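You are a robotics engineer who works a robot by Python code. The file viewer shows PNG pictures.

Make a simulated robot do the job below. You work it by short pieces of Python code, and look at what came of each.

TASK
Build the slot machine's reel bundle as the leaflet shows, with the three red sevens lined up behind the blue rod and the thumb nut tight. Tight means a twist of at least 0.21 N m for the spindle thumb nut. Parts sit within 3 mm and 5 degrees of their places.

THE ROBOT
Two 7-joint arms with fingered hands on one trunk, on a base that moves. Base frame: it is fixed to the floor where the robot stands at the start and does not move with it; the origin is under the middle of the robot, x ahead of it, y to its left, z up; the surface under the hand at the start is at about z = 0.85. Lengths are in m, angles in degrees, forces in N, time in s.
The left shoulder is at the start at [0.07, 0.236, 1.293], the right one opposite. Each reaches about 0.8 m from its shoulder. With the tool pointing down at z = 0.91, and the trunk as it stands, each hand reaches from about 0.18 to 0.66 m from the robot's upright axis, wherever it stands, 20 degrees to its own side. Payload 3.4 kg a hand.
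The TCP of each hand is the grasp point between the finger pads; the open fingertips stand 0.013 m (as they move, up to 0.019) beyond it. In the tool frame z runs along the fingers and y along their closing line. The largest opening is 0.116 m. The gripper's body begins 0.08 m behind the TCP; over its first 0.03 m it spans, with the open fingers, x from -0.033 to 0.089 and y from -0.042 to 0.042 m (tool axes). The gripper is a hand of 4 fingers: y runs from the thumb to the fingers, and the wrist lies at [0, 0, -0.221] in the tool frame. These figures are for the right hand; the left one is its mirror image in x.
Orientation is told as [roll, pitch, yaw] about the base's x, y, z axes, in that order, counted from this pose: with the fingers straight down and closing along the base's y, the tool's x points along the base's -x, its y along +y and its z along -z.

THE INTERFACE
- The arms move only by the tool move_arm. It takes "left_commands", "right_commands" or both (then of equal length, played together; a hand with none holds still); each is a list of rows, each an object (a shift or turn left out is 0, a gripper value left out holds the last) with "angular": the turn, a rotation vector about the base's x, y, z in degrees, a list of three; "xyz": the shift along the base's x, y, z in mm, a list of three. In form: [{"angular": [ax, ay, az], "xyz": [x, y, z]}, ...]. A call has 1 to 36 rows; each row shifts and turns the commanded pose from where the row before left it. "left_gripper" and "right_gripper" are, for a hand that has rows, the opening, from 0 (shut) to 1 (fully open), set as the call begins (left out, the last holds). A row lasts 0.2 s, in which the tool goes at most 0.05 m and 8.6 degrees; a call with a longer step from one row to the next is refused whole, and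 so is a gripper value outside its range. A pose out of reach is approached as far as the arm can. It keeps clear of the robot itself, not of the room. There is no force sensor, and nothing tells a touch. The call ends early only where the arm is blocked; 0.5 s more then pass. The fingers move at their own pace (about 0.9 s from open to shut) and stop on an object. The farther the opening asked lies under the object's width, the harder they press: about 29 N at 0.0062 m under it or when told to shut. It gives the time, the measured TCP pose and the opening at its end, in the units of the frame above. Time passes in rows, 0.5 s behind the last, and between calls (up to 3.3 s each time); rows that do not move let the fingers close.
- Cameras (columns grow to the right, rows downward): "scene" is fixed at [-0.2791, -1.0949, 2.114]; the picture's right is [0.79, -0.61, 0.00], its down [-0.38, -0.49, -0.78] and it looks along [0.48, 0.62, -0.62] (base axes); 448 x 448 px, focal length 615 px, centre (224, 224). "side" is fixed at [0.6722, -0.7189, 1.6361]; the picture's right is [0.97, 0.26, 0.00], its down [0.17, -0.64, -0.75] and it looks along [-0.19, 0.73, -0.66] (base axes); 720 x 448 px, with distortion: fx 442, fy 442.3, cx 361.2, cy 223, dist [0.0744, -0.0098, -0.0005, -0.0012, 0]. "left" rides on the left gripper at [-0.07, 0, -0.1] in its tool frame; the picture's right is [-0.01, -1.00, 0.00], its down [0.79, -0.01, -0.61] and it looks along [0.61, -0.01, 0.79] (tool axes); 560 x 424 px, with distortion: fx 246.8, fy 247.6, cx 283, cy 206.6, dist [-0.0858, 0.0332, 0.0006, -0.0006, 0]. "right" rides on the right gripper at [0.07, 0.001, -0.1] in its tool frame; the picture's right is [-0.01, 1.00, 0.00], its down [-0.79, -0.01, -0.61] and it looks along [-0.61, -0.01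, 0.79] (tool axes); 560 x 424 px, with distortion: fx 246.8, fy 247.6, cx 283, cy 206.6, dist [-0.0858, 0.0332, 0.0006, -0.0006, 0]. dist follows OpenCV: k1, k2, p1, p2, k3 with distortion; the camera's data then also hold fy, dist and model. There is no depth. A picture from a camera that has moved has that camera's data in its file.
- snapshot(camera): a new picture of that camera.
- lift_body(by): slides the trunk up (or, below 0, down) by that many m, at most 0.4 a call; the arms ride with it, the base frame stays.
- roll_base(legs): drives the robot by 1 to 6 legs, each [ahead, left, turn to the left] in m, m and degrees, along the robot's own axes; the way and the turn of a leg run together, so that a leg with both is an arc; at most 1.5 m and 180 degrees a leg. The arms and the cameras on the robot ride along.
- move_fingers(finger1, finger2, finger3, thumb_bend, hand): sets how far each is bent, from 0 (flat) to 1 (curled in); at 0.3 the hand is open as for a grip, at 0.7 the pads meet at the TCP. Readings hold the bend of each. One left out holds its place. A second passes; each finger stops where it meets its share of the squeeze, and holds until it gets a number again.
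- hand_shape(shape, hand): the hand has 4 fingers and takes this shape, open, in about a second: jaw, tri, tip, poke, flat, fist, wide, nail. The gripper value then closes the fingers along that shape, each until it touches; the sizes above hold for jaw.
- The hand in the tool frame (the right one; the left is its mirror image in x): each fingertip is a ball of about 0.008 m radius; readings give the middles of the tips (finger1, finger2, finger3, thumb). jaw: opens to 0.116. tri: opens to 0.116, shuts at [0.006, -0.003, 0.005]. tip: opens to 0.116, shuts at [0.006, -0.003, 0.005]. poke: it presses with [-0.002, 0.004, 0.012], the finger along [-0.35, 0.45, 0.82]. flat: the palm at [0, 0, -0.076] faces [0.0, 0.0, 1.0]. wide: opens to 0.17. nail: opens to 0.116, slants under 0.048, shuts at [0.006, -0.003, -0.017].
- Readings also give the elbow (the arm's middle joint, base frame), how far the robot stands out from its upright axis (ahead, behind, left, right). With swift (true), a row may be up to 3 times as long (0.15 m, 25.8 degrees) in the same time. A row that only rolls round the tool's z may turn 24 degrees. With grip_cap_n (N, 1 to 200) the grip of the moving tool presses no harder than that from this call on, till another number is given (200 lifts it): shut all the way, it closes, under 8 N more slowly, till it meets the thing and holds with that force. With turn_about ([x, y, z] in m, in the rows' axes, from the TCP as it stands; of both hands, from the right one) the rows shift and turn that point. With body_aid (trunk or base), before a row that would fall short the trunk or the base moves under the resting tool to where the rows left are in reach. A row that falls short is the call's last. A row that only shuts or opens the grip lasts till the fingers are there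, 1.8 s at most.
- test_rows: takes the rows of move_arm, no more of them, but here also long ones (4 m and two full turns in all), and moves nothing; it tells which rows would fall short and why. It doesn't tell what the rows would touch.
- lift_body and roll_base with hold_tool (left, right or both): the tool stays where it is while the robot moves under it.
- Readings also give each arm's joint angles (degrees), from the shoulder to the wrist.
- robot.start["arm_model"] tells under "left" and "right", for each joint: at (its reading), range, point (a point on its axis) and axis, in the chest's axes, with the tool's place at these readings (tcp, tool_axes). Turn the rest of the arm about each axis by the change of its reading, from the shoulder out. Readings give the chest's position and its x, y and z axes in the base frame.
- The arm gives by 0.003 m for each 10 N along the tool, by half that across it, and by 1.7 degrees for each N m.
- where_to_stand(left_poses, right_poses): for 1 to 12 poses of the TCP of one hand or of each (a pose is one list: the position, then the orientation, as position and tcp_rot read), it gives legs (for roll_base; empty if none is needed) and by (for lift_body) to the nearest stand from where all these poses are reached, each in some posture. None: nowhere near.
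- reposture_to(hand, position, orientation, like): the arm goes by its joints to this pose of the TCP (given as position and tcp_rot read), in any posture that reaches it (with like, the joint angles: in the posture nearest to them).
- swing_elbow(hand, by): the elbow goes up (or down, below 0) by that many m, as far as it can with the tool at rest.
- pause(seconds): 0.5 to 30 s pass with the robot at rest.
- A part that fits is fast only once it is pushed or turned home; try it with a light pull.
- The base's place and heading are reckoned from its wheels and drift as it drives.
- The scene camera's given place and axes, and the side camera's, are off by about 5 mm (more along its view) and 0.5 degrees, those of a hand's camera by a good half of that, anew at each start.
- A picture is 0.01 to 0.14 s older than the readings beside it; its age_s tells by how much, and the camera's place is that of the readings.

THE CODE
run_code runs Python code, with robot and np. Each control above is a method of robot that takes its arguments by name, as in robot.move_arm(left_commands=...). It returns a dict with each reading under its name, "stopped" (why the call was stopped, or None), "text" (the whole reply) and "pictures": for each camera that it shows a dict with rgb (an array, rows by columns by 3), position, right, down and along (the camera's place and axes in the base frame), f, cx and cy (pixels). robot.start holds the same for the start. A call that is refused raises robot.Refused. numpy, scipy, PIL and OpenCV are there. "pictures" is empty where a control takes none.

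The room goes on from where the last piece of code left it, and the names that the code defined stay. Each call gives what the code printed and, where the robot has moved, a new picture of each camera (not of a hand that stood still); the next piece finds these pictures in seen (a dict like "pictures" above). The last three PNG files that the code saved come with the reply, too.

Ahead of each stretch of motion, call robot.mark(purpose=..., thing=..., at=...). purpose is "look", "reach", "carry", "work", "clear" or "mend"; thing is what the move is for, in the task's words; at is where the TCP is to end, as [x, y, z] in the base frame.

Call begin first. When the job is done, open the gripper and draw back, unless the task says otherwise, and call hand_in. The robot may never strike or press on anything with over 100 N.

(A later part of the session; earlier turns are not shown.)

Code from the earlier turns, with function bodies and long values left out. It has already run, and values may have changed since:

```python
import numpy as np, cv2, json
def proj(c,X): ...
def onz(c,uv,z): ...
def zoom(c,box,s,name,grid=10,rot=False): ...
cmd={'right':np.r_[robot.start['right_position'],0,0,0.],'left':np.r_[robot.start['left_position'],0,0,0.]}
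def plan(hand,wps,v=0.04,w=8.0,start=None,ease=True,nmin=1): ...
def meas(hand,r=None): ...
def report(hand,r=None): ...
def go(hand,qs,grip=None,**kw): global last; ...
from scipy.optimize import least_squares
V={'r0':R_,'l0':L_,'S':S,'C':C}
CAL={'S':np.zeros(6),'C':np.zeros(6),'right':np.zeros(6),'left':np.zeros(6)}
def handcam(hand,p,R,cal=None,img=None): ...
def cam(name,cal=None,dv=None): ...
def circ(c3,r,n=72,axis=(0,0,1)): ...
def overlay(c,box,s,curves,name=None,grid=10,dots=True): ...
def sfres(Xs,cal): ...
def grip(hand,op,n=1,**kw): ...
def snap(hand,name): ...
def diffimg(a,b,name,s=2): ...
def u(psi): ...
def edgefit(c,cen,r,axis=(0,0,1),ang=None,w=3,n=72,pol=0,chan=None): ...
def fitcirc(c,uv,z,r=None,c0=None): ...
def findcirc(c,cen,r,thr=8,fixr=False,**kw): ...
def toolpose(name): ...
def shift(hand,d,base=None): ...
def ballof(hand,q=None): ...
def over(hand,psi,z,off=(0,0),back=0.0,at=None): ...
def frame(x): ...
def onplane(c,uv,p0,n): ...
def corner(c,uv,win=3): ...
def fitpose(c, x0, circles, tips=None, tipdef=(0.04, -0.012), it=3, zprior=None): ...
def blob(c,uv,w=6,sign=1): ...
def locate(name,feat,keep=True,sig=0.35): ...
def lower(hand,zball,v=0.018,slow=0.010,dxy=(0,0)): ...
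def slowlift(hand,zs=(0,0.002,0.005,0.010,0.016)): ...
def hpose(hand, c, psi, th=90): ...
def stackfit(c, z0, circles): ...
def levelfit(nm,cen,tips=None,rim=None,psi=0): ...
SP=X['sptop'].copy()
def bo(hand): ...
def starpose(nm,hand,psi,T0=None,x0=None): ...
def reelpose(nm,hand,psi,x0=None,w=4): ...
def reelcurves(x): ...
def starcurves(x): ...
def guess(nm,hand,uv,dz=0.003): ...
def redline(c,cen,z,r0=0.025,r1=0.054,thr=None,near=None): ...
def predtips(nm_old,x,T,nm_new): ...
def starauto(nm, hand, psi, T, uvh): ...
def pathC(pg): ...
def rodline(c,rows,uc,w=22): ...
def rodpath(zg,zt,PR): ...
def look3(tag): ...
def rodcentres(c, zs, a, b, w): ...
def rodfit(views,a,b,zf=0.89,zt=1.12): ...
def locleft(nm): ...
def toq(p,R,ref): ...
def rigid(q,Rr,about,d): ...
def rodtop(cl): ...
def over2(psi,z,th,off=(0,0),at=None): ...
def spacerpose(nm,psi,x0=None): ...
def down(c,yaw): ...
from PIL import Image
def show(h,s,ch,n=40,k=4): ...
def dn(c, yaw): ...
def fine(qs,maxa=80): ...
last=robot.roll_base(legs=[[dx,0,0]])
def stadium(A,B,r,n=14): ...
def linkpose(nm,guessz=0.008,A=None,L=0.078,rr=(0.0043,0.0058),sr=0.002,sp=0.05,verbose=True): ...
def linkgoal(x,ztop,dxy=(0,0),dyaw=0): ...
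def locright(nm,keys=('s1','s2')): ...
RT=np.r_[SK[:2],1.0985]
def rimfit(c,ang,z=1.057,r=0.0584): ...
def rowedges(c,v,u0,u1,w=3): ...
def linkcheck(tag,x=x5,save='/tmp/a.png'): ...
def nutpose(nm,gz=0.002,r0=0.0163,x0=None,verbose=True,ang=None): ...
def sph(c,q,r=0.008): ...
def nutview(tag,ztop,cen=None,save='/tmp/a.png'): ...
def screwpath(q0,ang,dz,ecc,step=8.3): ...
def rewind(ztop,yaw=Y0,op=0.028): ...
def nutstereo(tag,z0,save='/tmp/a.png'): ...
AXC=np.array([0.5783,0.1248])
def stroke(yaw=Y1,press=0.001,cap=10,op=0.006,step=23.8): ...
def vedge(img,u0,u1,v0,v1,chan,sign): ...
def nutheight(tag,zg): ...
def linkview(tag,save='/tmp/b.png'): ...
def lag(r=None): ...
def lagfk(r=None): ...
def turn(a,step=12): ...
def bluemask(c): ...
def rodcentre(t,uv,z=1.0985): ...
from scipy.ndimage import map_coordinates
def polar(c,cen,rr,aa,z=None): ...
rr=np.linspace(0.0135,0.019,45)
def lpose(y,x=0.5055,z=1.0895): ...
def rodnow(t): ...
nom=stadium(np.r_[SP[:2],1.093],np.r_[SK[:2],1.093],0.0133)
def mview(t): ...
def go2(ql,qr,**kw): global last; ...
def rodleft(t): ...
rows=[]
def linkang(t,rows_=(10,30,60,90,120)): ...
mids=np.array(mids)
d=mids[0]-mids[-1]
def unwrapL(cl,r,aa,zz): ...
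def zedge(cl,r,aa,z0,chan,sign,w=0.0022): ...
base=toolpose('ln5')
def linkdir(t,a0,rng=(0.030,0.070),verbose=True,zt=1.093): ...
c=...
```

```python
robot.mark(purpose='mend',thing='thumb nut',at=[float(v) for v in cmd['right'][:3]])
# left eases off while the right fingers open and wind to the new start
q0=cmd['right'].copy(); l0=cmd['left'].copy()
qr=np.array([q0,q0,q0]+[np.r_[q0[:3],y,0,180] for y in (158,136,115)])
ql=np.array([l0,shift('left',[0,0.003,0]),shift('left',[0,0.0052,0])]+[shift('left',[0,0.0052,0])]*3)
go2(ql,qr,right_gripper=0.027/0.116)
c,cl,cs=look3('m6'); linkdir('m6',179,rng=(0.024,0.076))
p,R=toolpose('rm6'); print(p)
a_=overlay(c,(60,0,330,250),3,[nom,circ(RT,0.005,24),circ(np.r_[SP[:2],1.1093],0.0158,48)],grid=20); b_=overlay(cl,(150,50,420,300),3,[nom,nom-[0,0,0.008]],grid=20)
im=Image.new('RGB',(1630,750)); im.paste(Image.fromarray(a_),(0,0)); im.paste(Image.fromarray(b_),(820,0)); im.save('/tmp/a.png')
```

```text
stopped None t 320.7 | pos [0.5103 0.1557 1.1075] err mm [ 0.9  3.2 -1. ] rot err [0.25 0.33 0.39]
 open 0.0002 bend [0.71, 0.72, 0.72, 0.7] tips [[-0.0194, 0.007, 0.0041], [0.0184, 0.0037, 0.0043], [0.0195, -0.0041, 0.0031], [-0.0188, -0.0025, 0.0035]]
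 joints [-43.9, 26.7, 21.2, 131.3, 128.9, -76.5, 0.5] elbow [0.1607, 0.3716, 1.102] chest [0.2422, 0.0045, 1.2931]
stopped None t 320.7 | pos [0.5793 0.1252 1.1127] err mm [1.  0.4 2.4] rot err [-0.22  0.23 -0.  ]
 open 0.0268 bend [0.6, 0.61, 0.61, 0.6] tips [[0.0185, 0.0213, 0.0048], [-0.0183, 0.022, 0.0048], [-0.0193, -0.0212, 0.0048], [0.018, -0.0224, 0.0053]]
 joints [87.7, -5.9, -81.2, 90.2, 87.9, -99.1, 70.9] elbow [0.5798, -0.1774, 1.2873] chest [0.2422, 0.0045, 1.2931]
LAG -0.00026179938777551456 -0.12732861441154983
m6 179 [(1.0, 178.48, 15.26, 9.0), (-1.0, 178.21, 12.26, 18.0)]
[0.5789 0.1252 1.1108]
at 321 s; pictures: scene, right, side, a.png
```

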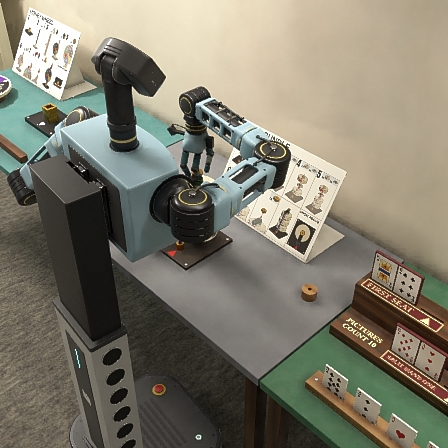

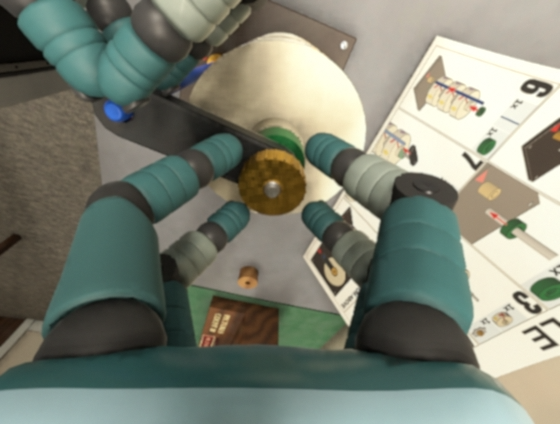

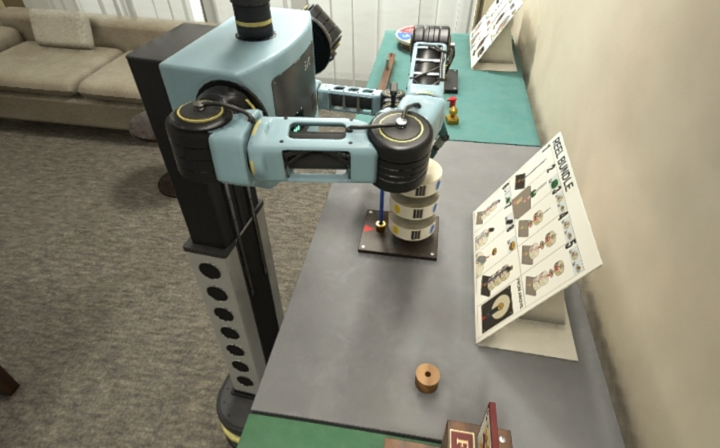

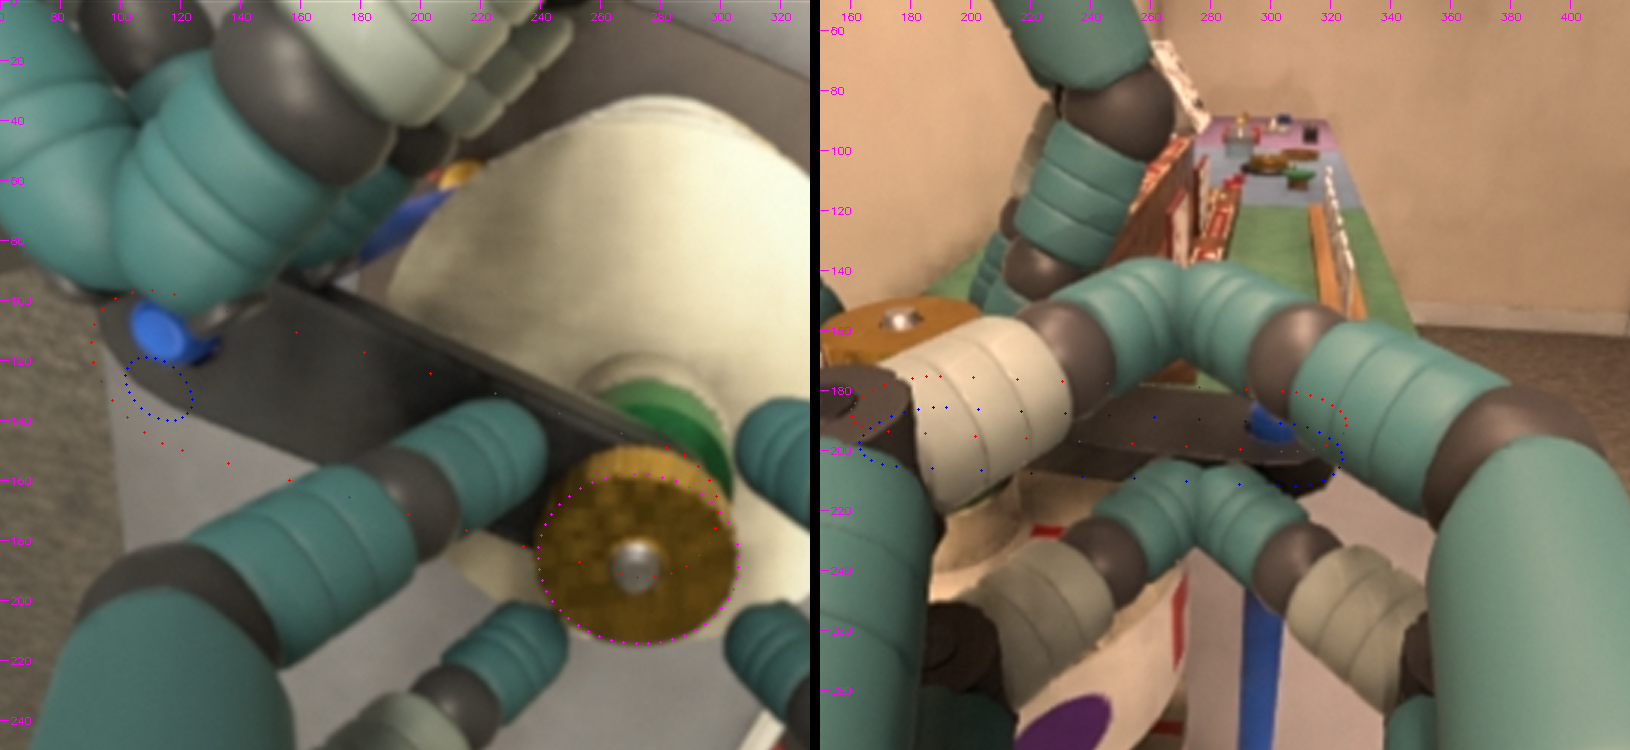

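```python
q=shift('right',[0,0,-0.0012])
go('right',np.array([cmd['right'],q]))
grip('right',0.0,n=1,grip_cap_n=30); print('LAG',lag(),lagfk())
c,cl,cs=look3('m7')
turn(+24,step=8); print('LAG',lag(),lagfk()); c,cl,cs=look3('m8')
turn(+24,step=8); print('LAG',lag(),lagfk()); c,cl,cs=look3('m9')
def knurl(ts,save='/tmp/b.png'):
    rows=[]
    for t in ts:
        c=cam('r'+t); p,R=toolpose('r'+t); yaw=np.degrees(np.arctan2(R[1,0],R[0,0]))%360
        g=c['rgb'].astype(float)[178:203,260:288]; w=np.clip(g[:,:,2]/(g[:,:,0]+10)-0.55,0,0.15); yy,xx=np.mgrid[178:203,260:288]; uv0=((w*xx).sum()/w.sum(),(w*yy).sum()/w.sum())
        cen=onz(c,[uv0],1.1098)[0]; cen[2]=1.1093
        o=polar(c,cen,rr,yaw+np.arange(-180,180,0.25)); o=255*(np.clip(o,0,255)/255)**0.6
        o=cv2.resize(o.astype(np.uint8),None,fx=1,fy=3); cv2.putText(o,t+' %.1f'%yaw,(5,15),0,0.6,(255,0,0),2)
        for a0 in np.arange(-360,720,15):
            xx=int((a0-yaw+180)*4)
            if 0<=xx<1440: cv2.line(o,(xx,105),(xx,135),(255,0,255),1)
        rows.append(o)
    Image.fromarray(np.concatenate(rows)).save(save)
knurl(['m6','m7','m8','m9'])
for t in ('m7','m8','m9'): linkdir(t,179,rng=(0.024,0.076))
report('left'); mview('m9')
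```

```text
stopped None t 321.3 | pos [0.5783 0.1264 1.1091] err mm [0.  1.6 0. ] rot err [-0.31  0.19  0.3 ]
 open 0.0268 bend [0.6, 0.61, 0.61, 0.6] tips [[0.0185, 0.0213, 0.0048], [-0.0183, 0.022, 0.0048], [-0.0193, -0.0212, 0.0048], [0.018, -0.0224, 0.0053]]
 joints [87.6, -6.0, -81.4, 90.2, 87.8, -98.9, 70.8] elbow [0.5798, -0.1774, 1.2873] chest [0.2422, 0.0045, 1.293]
stopped None t 322.5 | pos [0.5779 0.1265 1.1079] err mm [-0.4  1.7 -1.2] rot err [-0.31  0.19  0.4 ]
 open 0.0074 bend [0.71, 0.7, 0.7, 0.68] tips [[0.0193, 0.006, 0.0039], [-0.0191, 0.0085, 0.0036], [-0.0197, -0.0092, 0.0029], [0.0205, -0.0073, 0.0016]]
 joints [87.5, -5.9, -81.5, 90.3, 87.6, -98.8, 70.7] elbow [0.5796, -0.181, 1.2871] chest [0.2423, 0.0046, 1.2929]
LAG 0.39947508121631325 0.13686301781991664
stopped None t 323.8 | pos [0.5835 0.129  1.1108] err mm [5.2 4.2 1.7] rot err [ 0.   0.  -0.7]
 open 0.0 bend [0.67, 0.71, 0.71, 0.73] tips [[0.0192, 0.0119, 0.0059], [-0.0191, 0.0047, 0.0037], [-0.0191, -0.0053, 0.0044], [0.0205, 0.0032, 0.0001]]
 joints [89.2, -5.7, -81.8, 90.4, 89.0, -98.1, 47.9] elbow [0.5788, -0.1803, 1.2904] chest [0.2469, 0.0071, 1.2909]
LAG -0.6999999999999982 -0.9467332018161957
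stopped None t 325.0 | pos [0.5822 0.1314 1.1102] err mm [3.9 6.6 1.1] rot err [ 0.03  0.1  -0.5 ]
 open 0.0 bend [0.69, 0.74, 0.71, 0.74] tips [[0.0181, 0.0085, 0.0049], [-0.0185, 0.001, 0.0038], [-0.0191, -0.0053, 0.0044], [0.0211, 0.0055, -0.0012]]
 joints [88.9, -6.0, -81.5, 90.1, 88.8, -98.3, 23.5] elbow [0.5789, -0.1786, 1.2902] chest [0.2448, 0.0073, 1.2897]
LAG -0.49999987307574745 -0.5787876483822783
m7 179 [(1.0, 178.82, 14.51, 11.0), (-1.0, 178.62, 12.64, 17.0)]
m8 179 [(1.0, 178.82, 16.57, 24.0), (-1.0, 178.56, 11.17, 17.0)]
m9 179 [(1.0, 178.86, 16.11, 26.0), (-1.0, 177.87, 11.05, 17.0)]
stopped None t 325.0 | pos [0.5089 0.1556 1.1079] err mm [-0.5  3.1 -0.6] rot err [0.05 0.34 0.38]
 open 0.0002 bend [0.71, 0.72, 0.72, 0.7] tips [[-0.0194, 0.007, 0.0041], [0.0184, 0.0037, 0.0043], [0.0187, -0.0051, 0.0029], [-0.0188, -0.0025, 0.0035]]
 joints [-44.2, 26.6, 21.4, 132.4, 128.9, -76.1, 1.0] elbow [0.1611, 0.3683, 1.101] chest [0.2448, 0.0073, 1.2897]
at 325 s; pictures: scene, right, side, b.png, a.png
```

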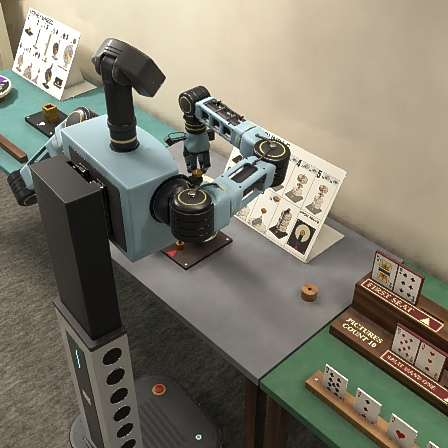

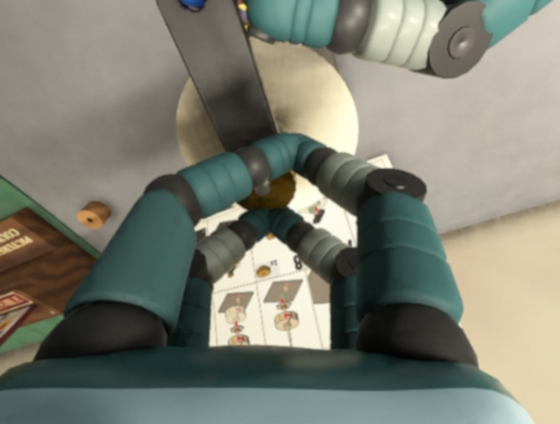

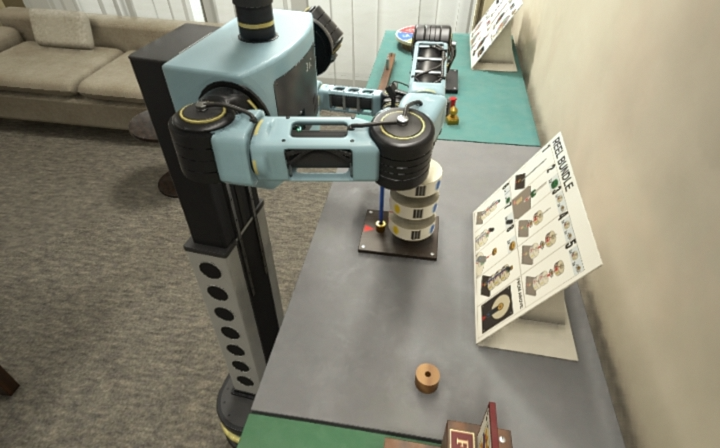

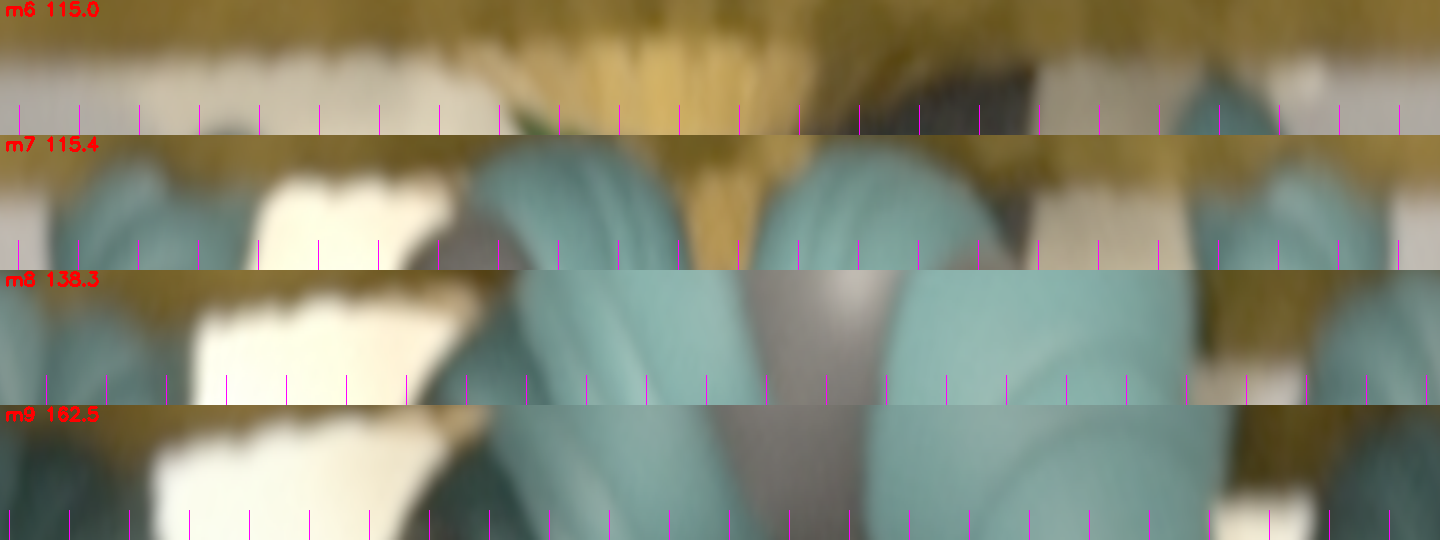

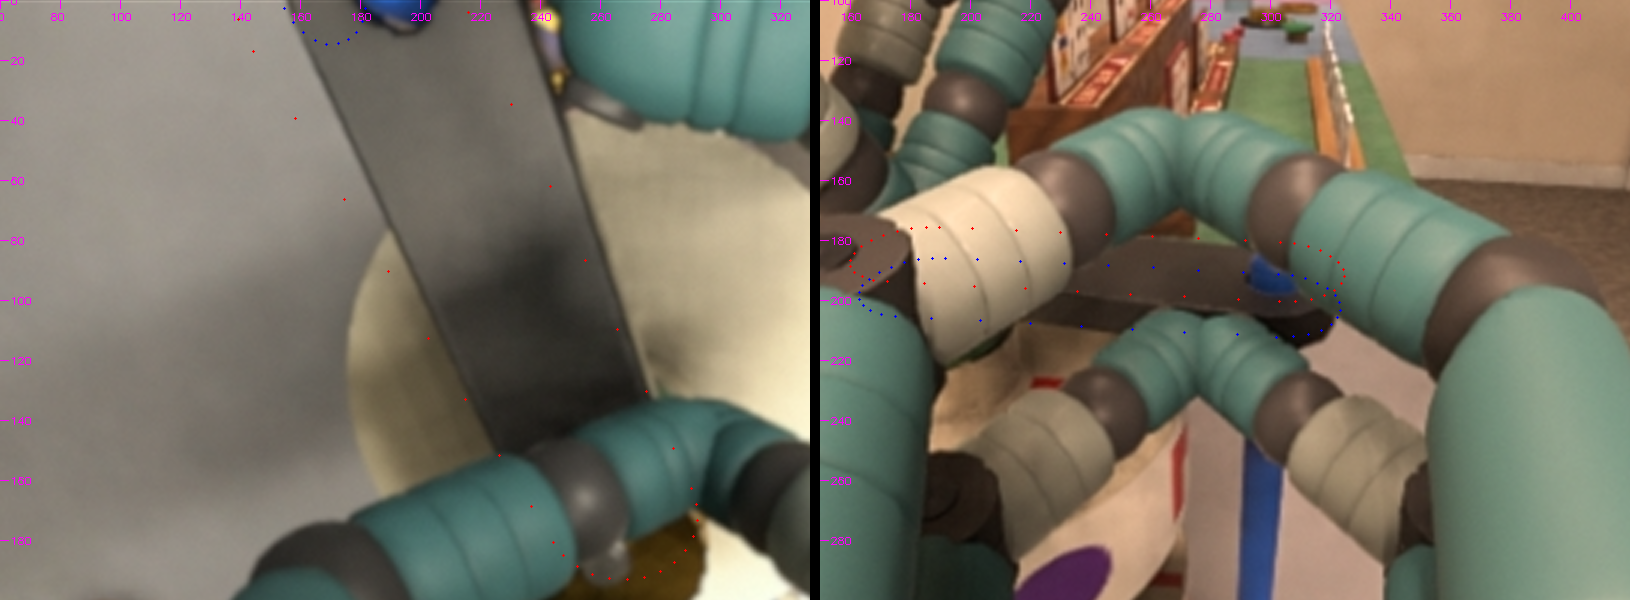

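```python
q0=cmd['right'].copy()
go('right',np.array([q0,q0,q0+[0,0,0.002,0,0,0],q0+[0,0,0.002,-18,0,0],q0+[0,0,0.002,-36,0,0]]),grip=0.030/0.116,grip_cap_n=200); print('LAG',lag(),lagfk()); report('left')
c,cl,cs=look3('m10'); linkdir('m10',179,rng=(0.024,0.076)); knurl(['m6','m10']); mview('m10')
a_=zoom(cam('lm6'),(140,130,230,190),8,None); b_=zoom(cam('lm10'),(140,130,230,190),8,None)
im=Image.new('RGB',(1450,480)); im.paste(Image.fromarray(a_),(0,0)); im.paste(Image.fromarray(b_),(730,0)); im.save('/tmp/c.png')
```

```text
clock: 328.1
left_position: [0.5104, 0.1566, 1.1074]
left_tcp_rot: [-176.5, -83.9, 96.8]
left_opening: 0.0002
left_shape: jaw
left_bend: [0.71, 0.72, 0.72, 0.7]
left_fingertips: [[-0.0194, 0.007, 0.0041], [0.0184, 0.0037, 0.0043], [0.0187, -0.0051, 0.0029], [-0.0188, -0.0025, 0.0035]]
left_joint angles: [-44.2, 26.6, 21.1, 132.7, 128.6, -75.8, 1.2]
left_elbow: [0.1619, 0.3692, 1.0995]
right_position: [0.586, 0.1513, 1.1161]
right_tcp_rot: [2.9, 0.6, -16.1]
right_opening: 0.0247
right_shape: jaw
right_bend: [0.62, 0.61, 0.56, 0.63]
right_fingertips: [[0.0187, 0.0197, 0.0049], [-0.0189, 0.0206, 0.0048], [-0.0185, -0.0277, 0.0067], [0.0202, -0.016, 0.0031]]
right_joint angles: [88.9, -7.5, -80.6, 87.6, 87.6, -96.2, 21.0]
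right_elbow: [0.5776, -0.1694, 1.2882]
right joints allow a turn about the tool's z of: [150.0, -190.0]
trunk travel left (down, up): [-0.797, 0.143]
robot x, y, heading: [0.2386, 0.0001, 0.1]
stands out: [0.409, 0.263, 0.444, 0.285]
chest position: [0.245, 0.011, 1.2898]
chest axes: [[1.0, 0.0019, -0.0035], [-0.002, 1.0, -0.0084], [0.0035, 0.0084, 1.0]]
stopped in row 1 (right hand): the arm was blocked; the commanded pose is now the measured one
stopped stopped in row 1 (right hand): the arm was blocked; the commanded pose is now the measured one t 328.1 | pos [0.586  0.1513 1.1161] err mm [ 7.7 26.5  5. ] rot err [ 2.78 -1.17 36.88]
 open 0.0247 bend [0.62, 0.61, 0.56, 0.63] tips [[0.0187, 0.0197, 0.0049], [-0.0189, 0.0206, 0.0048], [-0.0185, -0.0277, 0.0067], [0.0202, -0.016, 0.0031]]
 joints [88.9, -7.5, -80.6, 87.6, 87.6, -96.2, 21.0] elbow [0.5776, -0.1694, 1.2882] chest [0.245, 0.011, 1.2898]
LAG 36.876485592383695 36.75721164190281
stopped stopped in row 1 (right hand): the arm was blocked; the commanded pose is now the measured one t 328.1 | pos [0.5104 0.1566 1.1074] err mm [ 1.   4.1 -1.1] rot err [-0.15  0.35  0.28]
 open 0.0002 bend [0.71, 0.72, 0.72, 0.7] tips [[-0.0194, 0.007, 0.0041], [0.0184, 0.0037, 0.0043], [0.0187, -0.0051, 0.0029], [-0.0188, -0.0025, 0.0035]]
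 joints [-44.2, 26.6, 21.1, 132.7, 128.6, -75.8, 1.2] elbow [0.1619, 0.3692, 1.0995] chest [0.245, 0.011, 1.2898]
m10 179 []
at 328 s; pictures: scene, right, side, b.png, a.png, c.png
```

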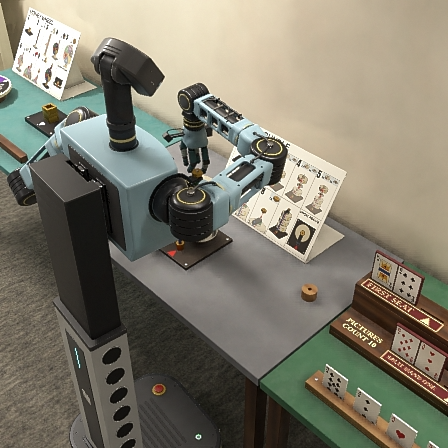

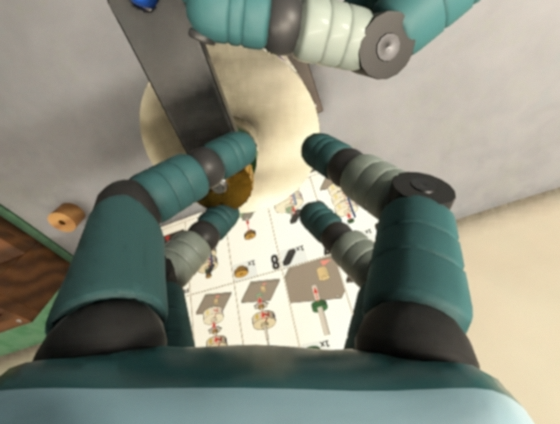

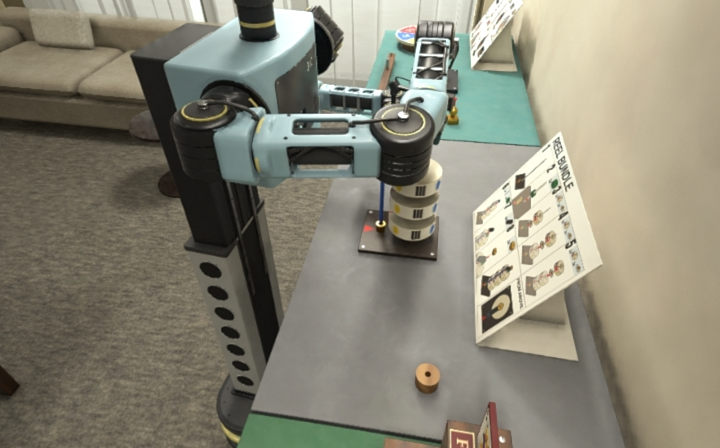

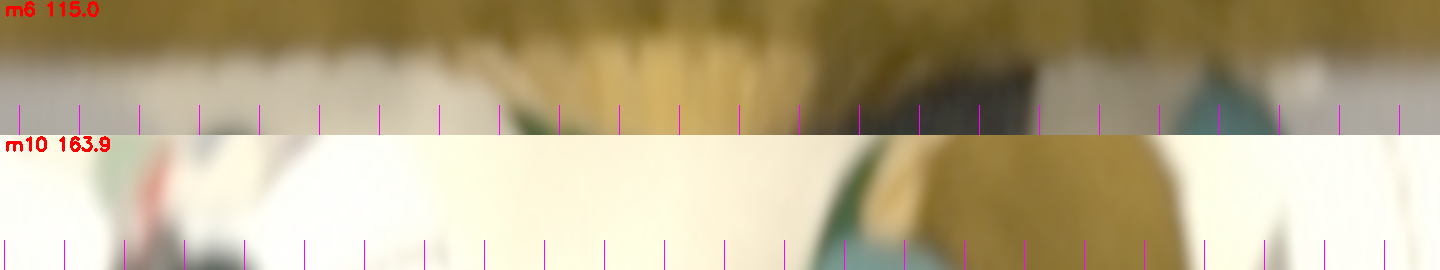

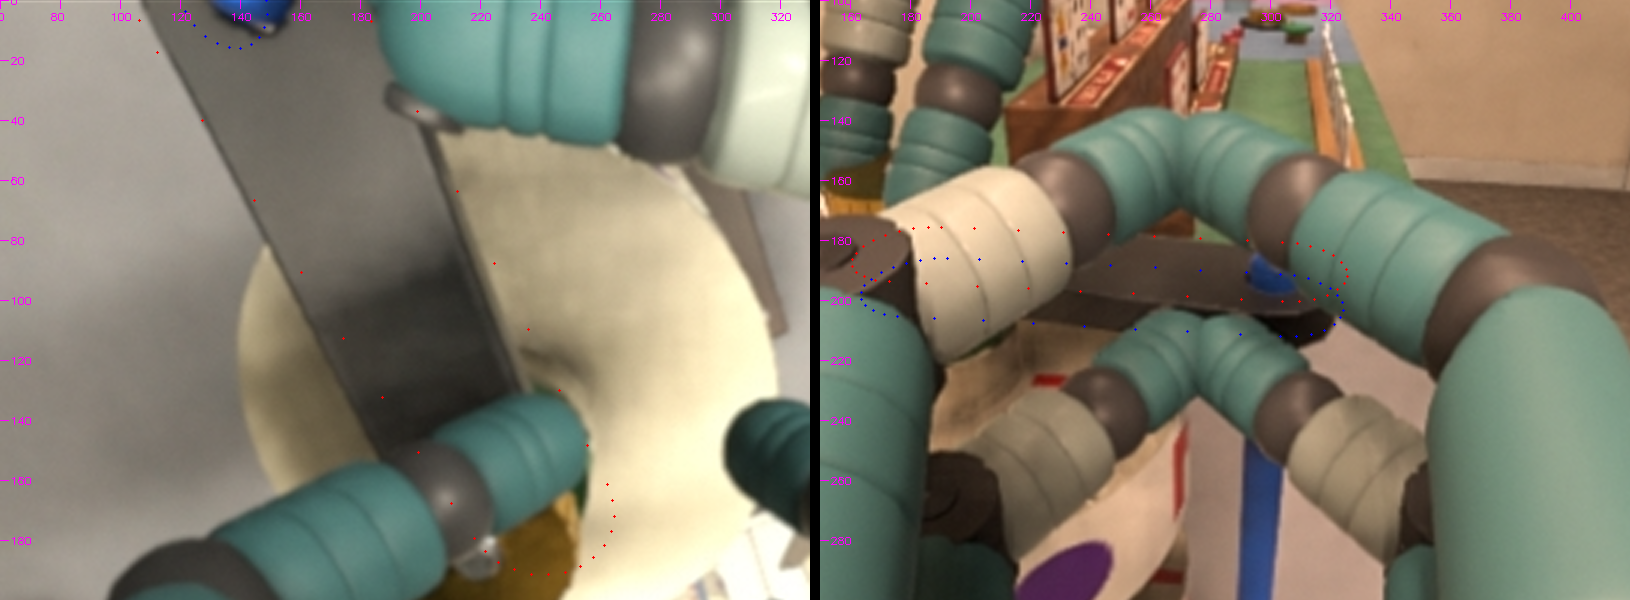

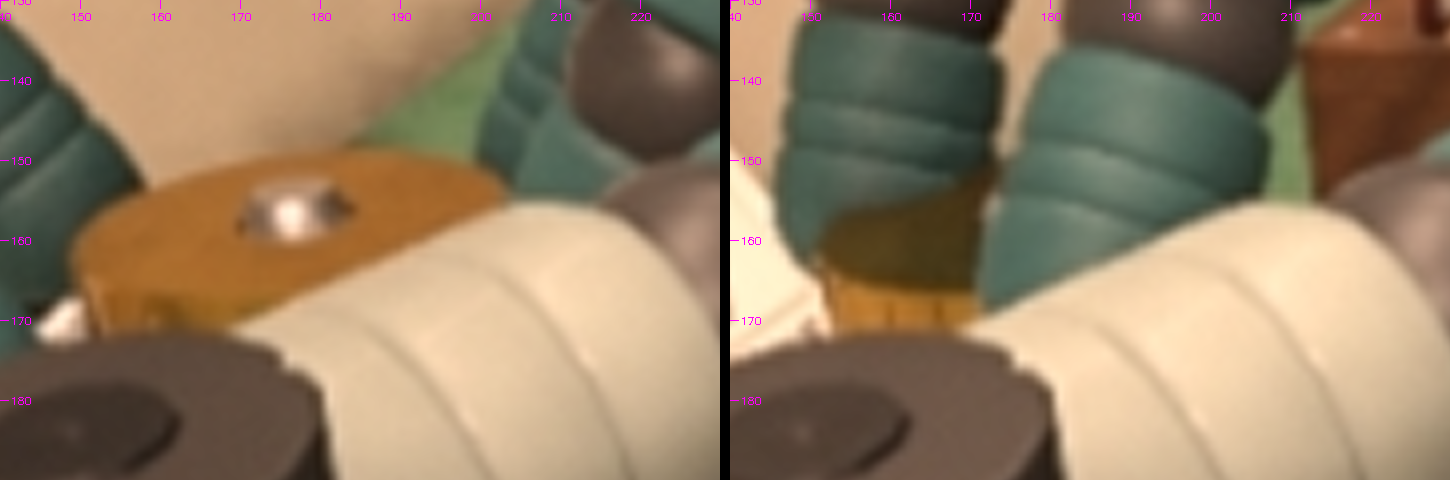

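```python
p,R=meas('right'); cmd['right']=toq(p,R,np.r_[p,163,3,180]); print(cmd['right'])
c,cl,cs=look3('m11')
c=V['rm11']; print(c['position'],V['rm10']['position'],c.get('age_s'))
c=cam('rm11'); p,R=toolpose('rm11'); print(p)
TW=p+np.array(last['right_fingertips'])@R.T
Pn=np.r_[SP[:2],1.1093]
cv=[np.r_[circ(Pn,0.0158,48),circ(Pn,0.004,20)],np.concatenate([sph(c,q) for q in TW])]
a_=overlay(c,(160,100,360,260),4,cv,grid=20); b_=overlay(cl,(60,60,260,220),4,[cv[0],np.concatenate([sph(cl,q) for q in TW])],grid=20)
im=Image.new('RGB',(1610,640)); im.paste(Image.fromarray(a_),(0,0)); im.paste(Image.fromarray(b_),(810,0)); im.save('/tmp/a.png')
V['Cm11']=robot.snapshot(camera='scene')['pictures']['scene']; zoom(V['Cm11'],(150,110,240,270),6,'/tmp/b.png');
```

```text
[  0.586    0.1513   1.1161  85.5795   2.9614 258.3054]
[0.5201 0.167  1.2134] [0.5201 0.167  1.2134] 0.116
[0.5865 0.1514 1.115 ]
at 328 s; pictures: a.png, b.png
```

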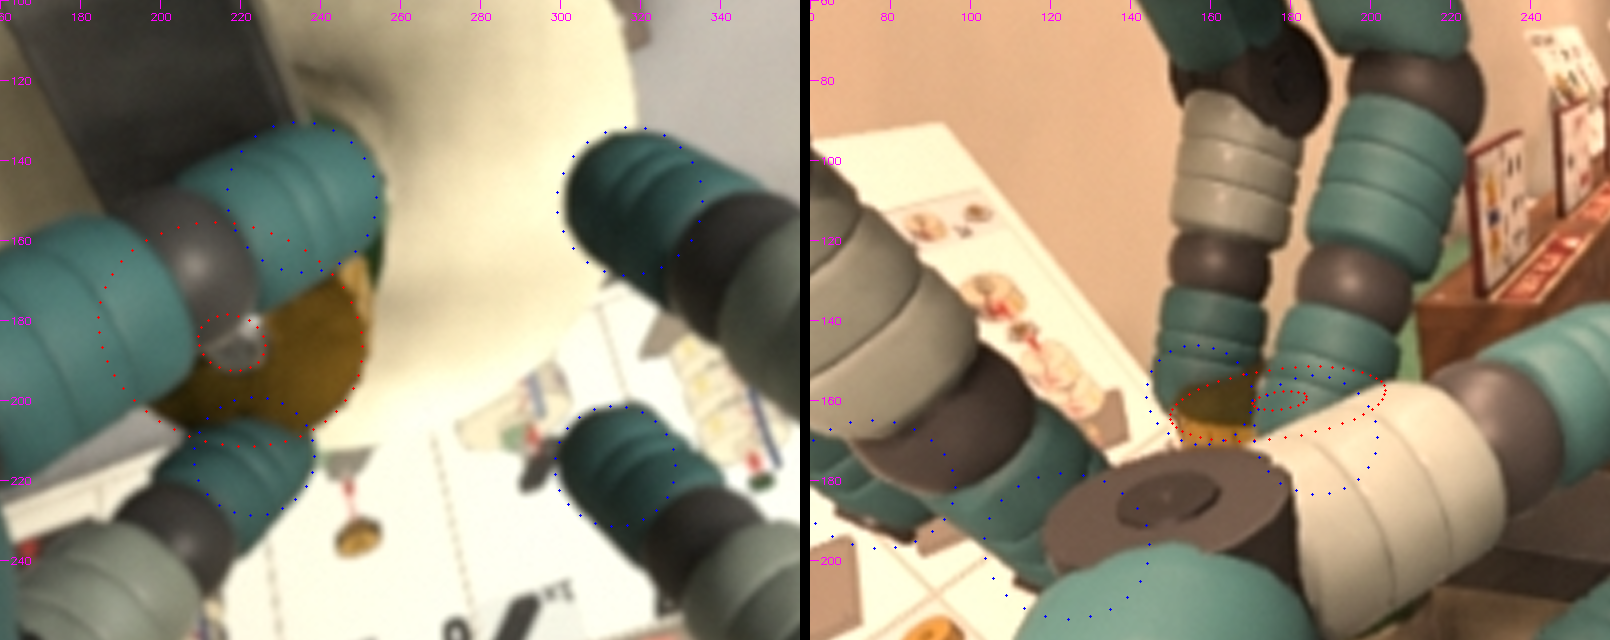

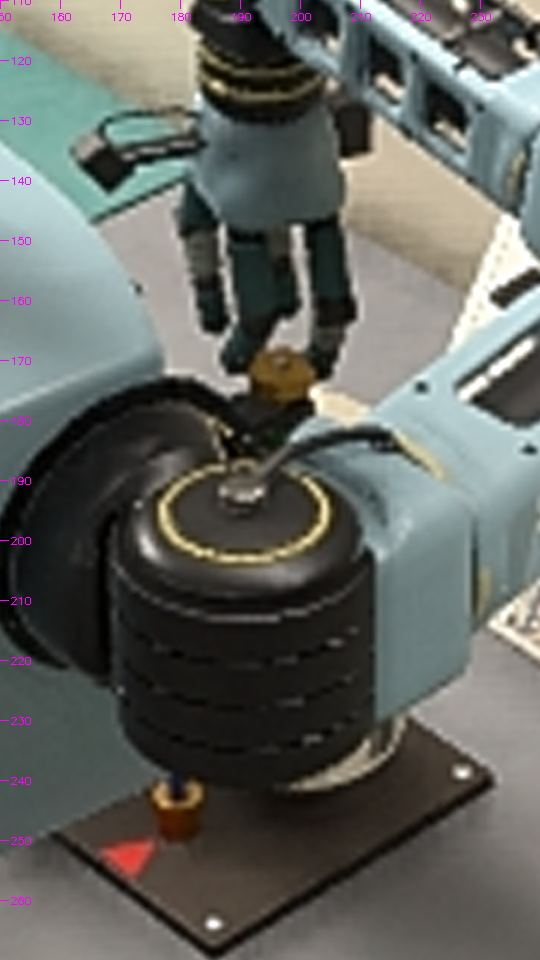

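```python
q0=cmd['right'].copy()
def qq(d,f): q=q0.copy(); q[:3]+=d; q[4]*=(1-f); q[5]-=0.9*f; return q
qs=np.array([q0,qq([0.002,0.002,0.0005],0),qq([0.004,0.004,0.002],0.2),qq([0.004,0.005,0.007],0.5),qq([0.003,0.004,0.014],0.8),qq([0.001,0.0,0.021],1)])
robot.mark(purpose='mend',thing='thumb nut',at=[float(v) for v in qs[-1][:3]])
go('right',qs,grip=0.014/0.116); report('left')
c,cl,cs=look3('m12'); linkdir('m12',179,rng=(0.024,0.076)); mview('m12')
```

```text
stopped None t 329.7 | pos [0.5867 0.1463 1.1359] err mm [-0.3 -5.  -1.2] rot err [-1.61 -0.12 -0.79]
 open 0.0139 bend [0.65, 0.66, 0.65, 0.65] tips [[0.0193, 0.0149, 0.0035], [-0.0191, 0.0137, 0.0046], [-0.0188, -0.0146, 0.0051], [0.0192, -0.0158, 0.0053]]
 joints [93.5, -11.5, -80.8, 81.4, 91.9, -100.4, 21.2] elbow [0.5723, -0.1503, 1.3144] chest [0.243, 0.006, 1.2899]
stopped None t 329.7 | pos [0.5079 0.1554 1.1089] err mm [-1.5  2.9  0.4] rot err [0.25 0.37 0.38]
 open 0.0002 bend [0.71, 0.72, 0.72, 0.7] tips [[-0.0194, 0.007, 0.0041], [0.0184, 0.0037, 0.0043], [0.0187, -0.0051, 0.0029], [-0.0188, -0.0025, 0.0035]]
 joints [-44.0, 26.9, 21.7, 132.0, 129.2, -76.3, 1.2] elbow [0.1633, 0.3702, 1.0994] chest [0.243, 0.006, 1.2899]
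m12 179 [(1.0, 178.48, 13.77, 24.0), (-1.0, 176.66, 14.06, 17.0)]
at 330 s; pictures: scene, right, side, a.png
```

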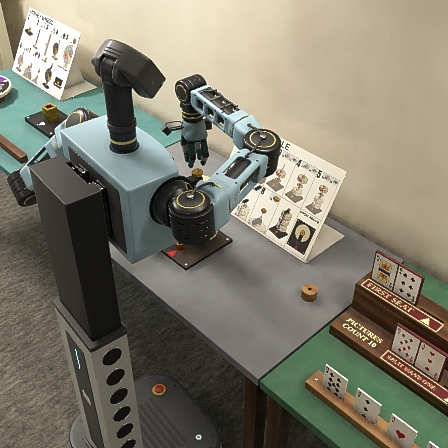

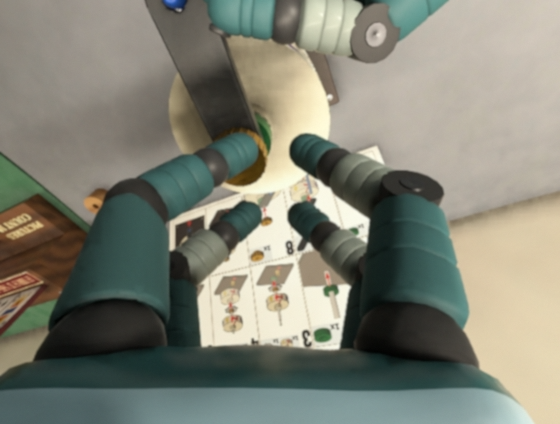

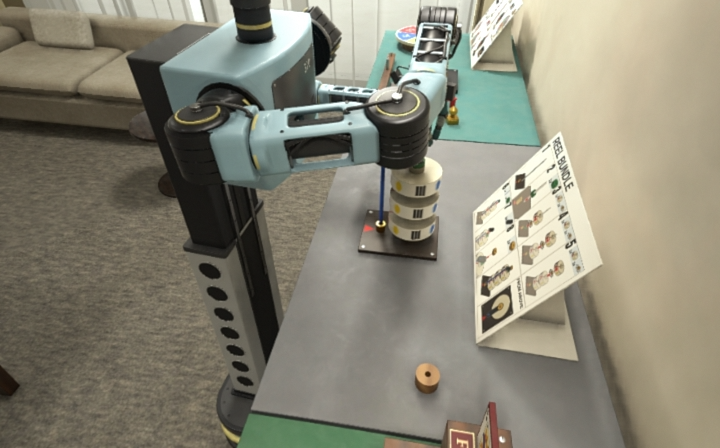

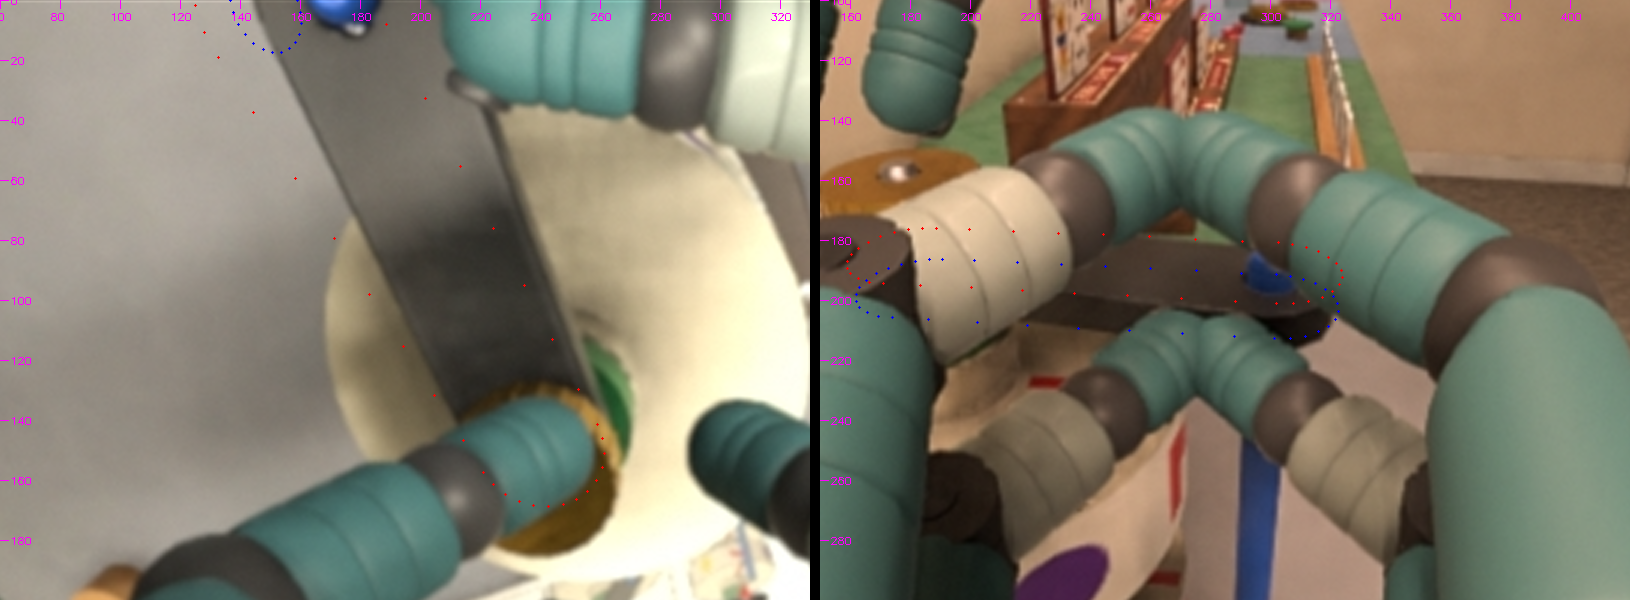

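```python
p,R=meas('right'); cmd['right']=toq(p-[0,0.001,0.0006],R,cmd['right']); print(cmd['right'])
q0=cmd['right'].copy(); yawnow=q0[3]+q0[5]-180
g=np.r_[AXC,1.135,q0[3],0,q0[5]+120-yawnow]
robot.mark(purpose='mend',thing='thumb nut',at=[float(v) for v in g[:3]])
go('right',plan('right',[g],v=0.02,w=8.3))
cmd['right']=np.r_[AXC,1.135,120,0,180]
last=robot.hand_shape(shape='tri',hand='right'); report('right'); print(last['text'])
c,cl,cs=look3('m13'); linkdir('m13',179,rng=(0.024,0.076))
```

```text
[  0.5867   0.1453   1.1353  93.9971  -1.6155 248.1951]
stopped None t 331.6 | pos [0.5785 0.127  1.1352] err mm [0.2 2.2 0.2] rot err [-0.19  0.12  0.3 ]
 open 0.0138 bend [0.65, 0.66, 0.65, 0.65] tips [[0.0187, 0.0149, 0.0045], [-0.0191, 0.0137, 0.0046], [-0.0188, -0.0146, 0.0051], [0.0192, -0.0158, 0.0053]]
 joints [92.3, -6.0, -80.5, 89.7, 92.2, -99.3, 65.8] elbow [0.5814, -0.1773, 1.3087] chest [0.243, 0.0048, 1.2915]
stopped None t 332.5 | pos [0.5784 0.1271 1.1352] err mm [0.1 2.3 0.2] rot err [-0.19  0.12  0.3 ]
 open 0.1145 bend [0.31, 0.31, 0.31, 0.31] tips [[0.0189, 0.0641, 0.0058], [-0.0188, 0.0648, 0.0049], [-0.0183, -0.0647, 0.0049], [0.019, -0.0651, 0.0044]]
 joints [92.3, -6.0, -80.5, 89.6, 92.2, -99.3, 65.8] elbow [0.5814, -0.1773, 1.3087] chest [0.243, 0.0048, 1.2915]
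clock: 332.5
left_position: [0.5079, 0.1553, 1.1089]
left_tcp_rot: [-176.5, -84.3, 96.9]
left_opening: 0.0002
left_shape: jaw
left_bend: [0.71, 0.72, 0.72, 0.7]
left_fingertips: [[-0.0194, 0.007, 0.0041], [0.0184, 0.0037, 0.0043], [0.0187, -0.0051, 0.0029], [-0.0188, -0.0025, 0.0035]]
left_joint angles: [-43.9, 26.8, 21.5, 131.7, 129.1, -76.4, 0.9]
left_elbow: [0.1657, 0.3684, 1.1004]
right_position: [0.5784, 0.1271, 1.1352]
right_tcp_rot: [-0.2, -0.1, -59.7]
right_opening: 0.1145
right_shape: tri
right_bend: [0.31, 0.31, 0.31, 0.31]
right_fingertips: [[0.0189, 0.0641, 0.0058], [-0.0188, 0.0648, 0.0049], [-0.0183, -0.0647, 0.0049], [0.019, -0.0651, 0.0044]]
right_joint angles: [92.3, -6.0, -80.5, 89.6, 92.2, -99.3, 65.8]
right_elbow: [0.5814, -0.1773, 1.3087]
trunk travel left (down, up): [-0.797, 0.143]
robot x, y, heading: [0.2387, 0.0001, 0.1]
stands out: [0.415, 0.263, 0.44, 0.291]
chest position: [0.243, 0.0048, 1.2915]
chest axes: [[1.0, 0.002, -0.0015], [-0.002, 1.0, -0.0028], [0.0015, 0.0028, 1.0]]
m13 179 [(1.0, 178.64, 14.65, 26.0), (-1.0, 178.49, 12.78, 18.0)]
at 332 s; pictures: scene, right, side
```

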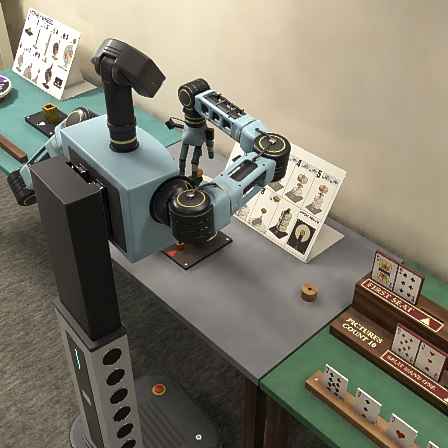

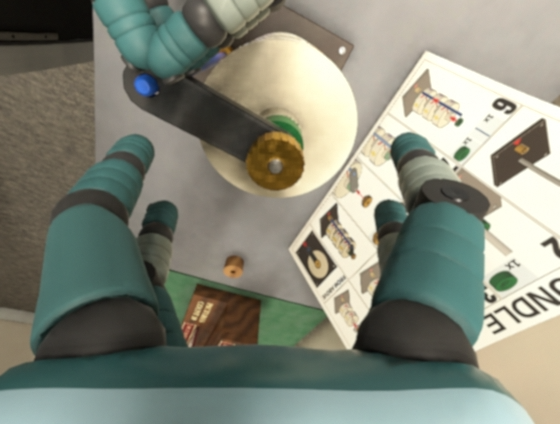

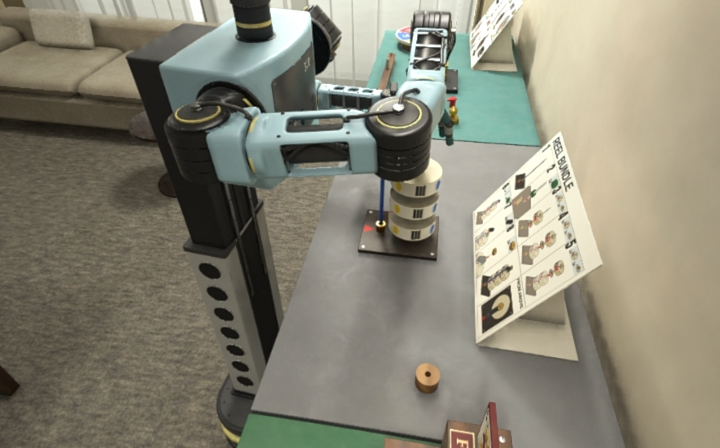

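```python
grip('right',0.042,n=1)
c,cl,cs=look3('m14')
def knurl2(ts,save='/tmp/b.png'):
    rows=[]
    for t in ts:
        c=cam('r'+t); p,R=toolpose('r'+t); yaw=np.degrees(np.arctan2(R[1,0],R[0,0]))%360
        cen=np.r_[SP[:2],1.1093]
        hc=findcirc(c,cen,0.004,thr=4,w=4,chan=(1,0,-1),pol=1,fixr=True); cen=hc[0]
        o=polar(c,cen,rr,np.arange(0,360,0.25)); o=255*(np.clip(o,0,255)/255)**0.6
        o=cv2.resize(o.astype(np.uint8),None,fx=1,fy=3); cv2.putText(o,t+' %.1f'%yaw,(5,15),0,0.6,(255,0,0),2)
        for xx in range(0,1440,60): cv2.line(o,(xx,115),(xx,135),(255,0,255),1)
        rows.append(o); print(t,np.round((cen[:2]-SP[:2])*1000,1))
    Image.fromarray(np.concatenate(rows)).save(save)
knurl2(['t2','m5','m6','m13','m14'])
```

```text
stopped None t 334.3 | pos [0.5785 0.127  1.1352] err mm [0.2 2.2 0.2] rot err [-0.19  0.12  0.3 ]
 open 0.0413 bend [0.56, 0.56, 0.56, 0.56] tips [[0.0189, 0.0291, 0.0041], [-0.0189, 0.0285, 0.0048], [-0.0199, -0.0291, 0.004], [0.0192, -0.0292, 0.0047]]
 joints [92.3, -6.0, -80.5, 89.6, 92.2, -99.3, 65.8] elbow [0.5814, -0.1773, 1.3087] chest [0.243, 0.0048, 1.2915]
t2 [ 0.1 -0.6]
m5 [ 0.3 -1.3]
m6 [-0.2 -0.9]
m13 [ 0.4 -0.1]
m14 [ 0.3 -0.1]
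at 334 s; pictures: scene, right, side, b.png
```

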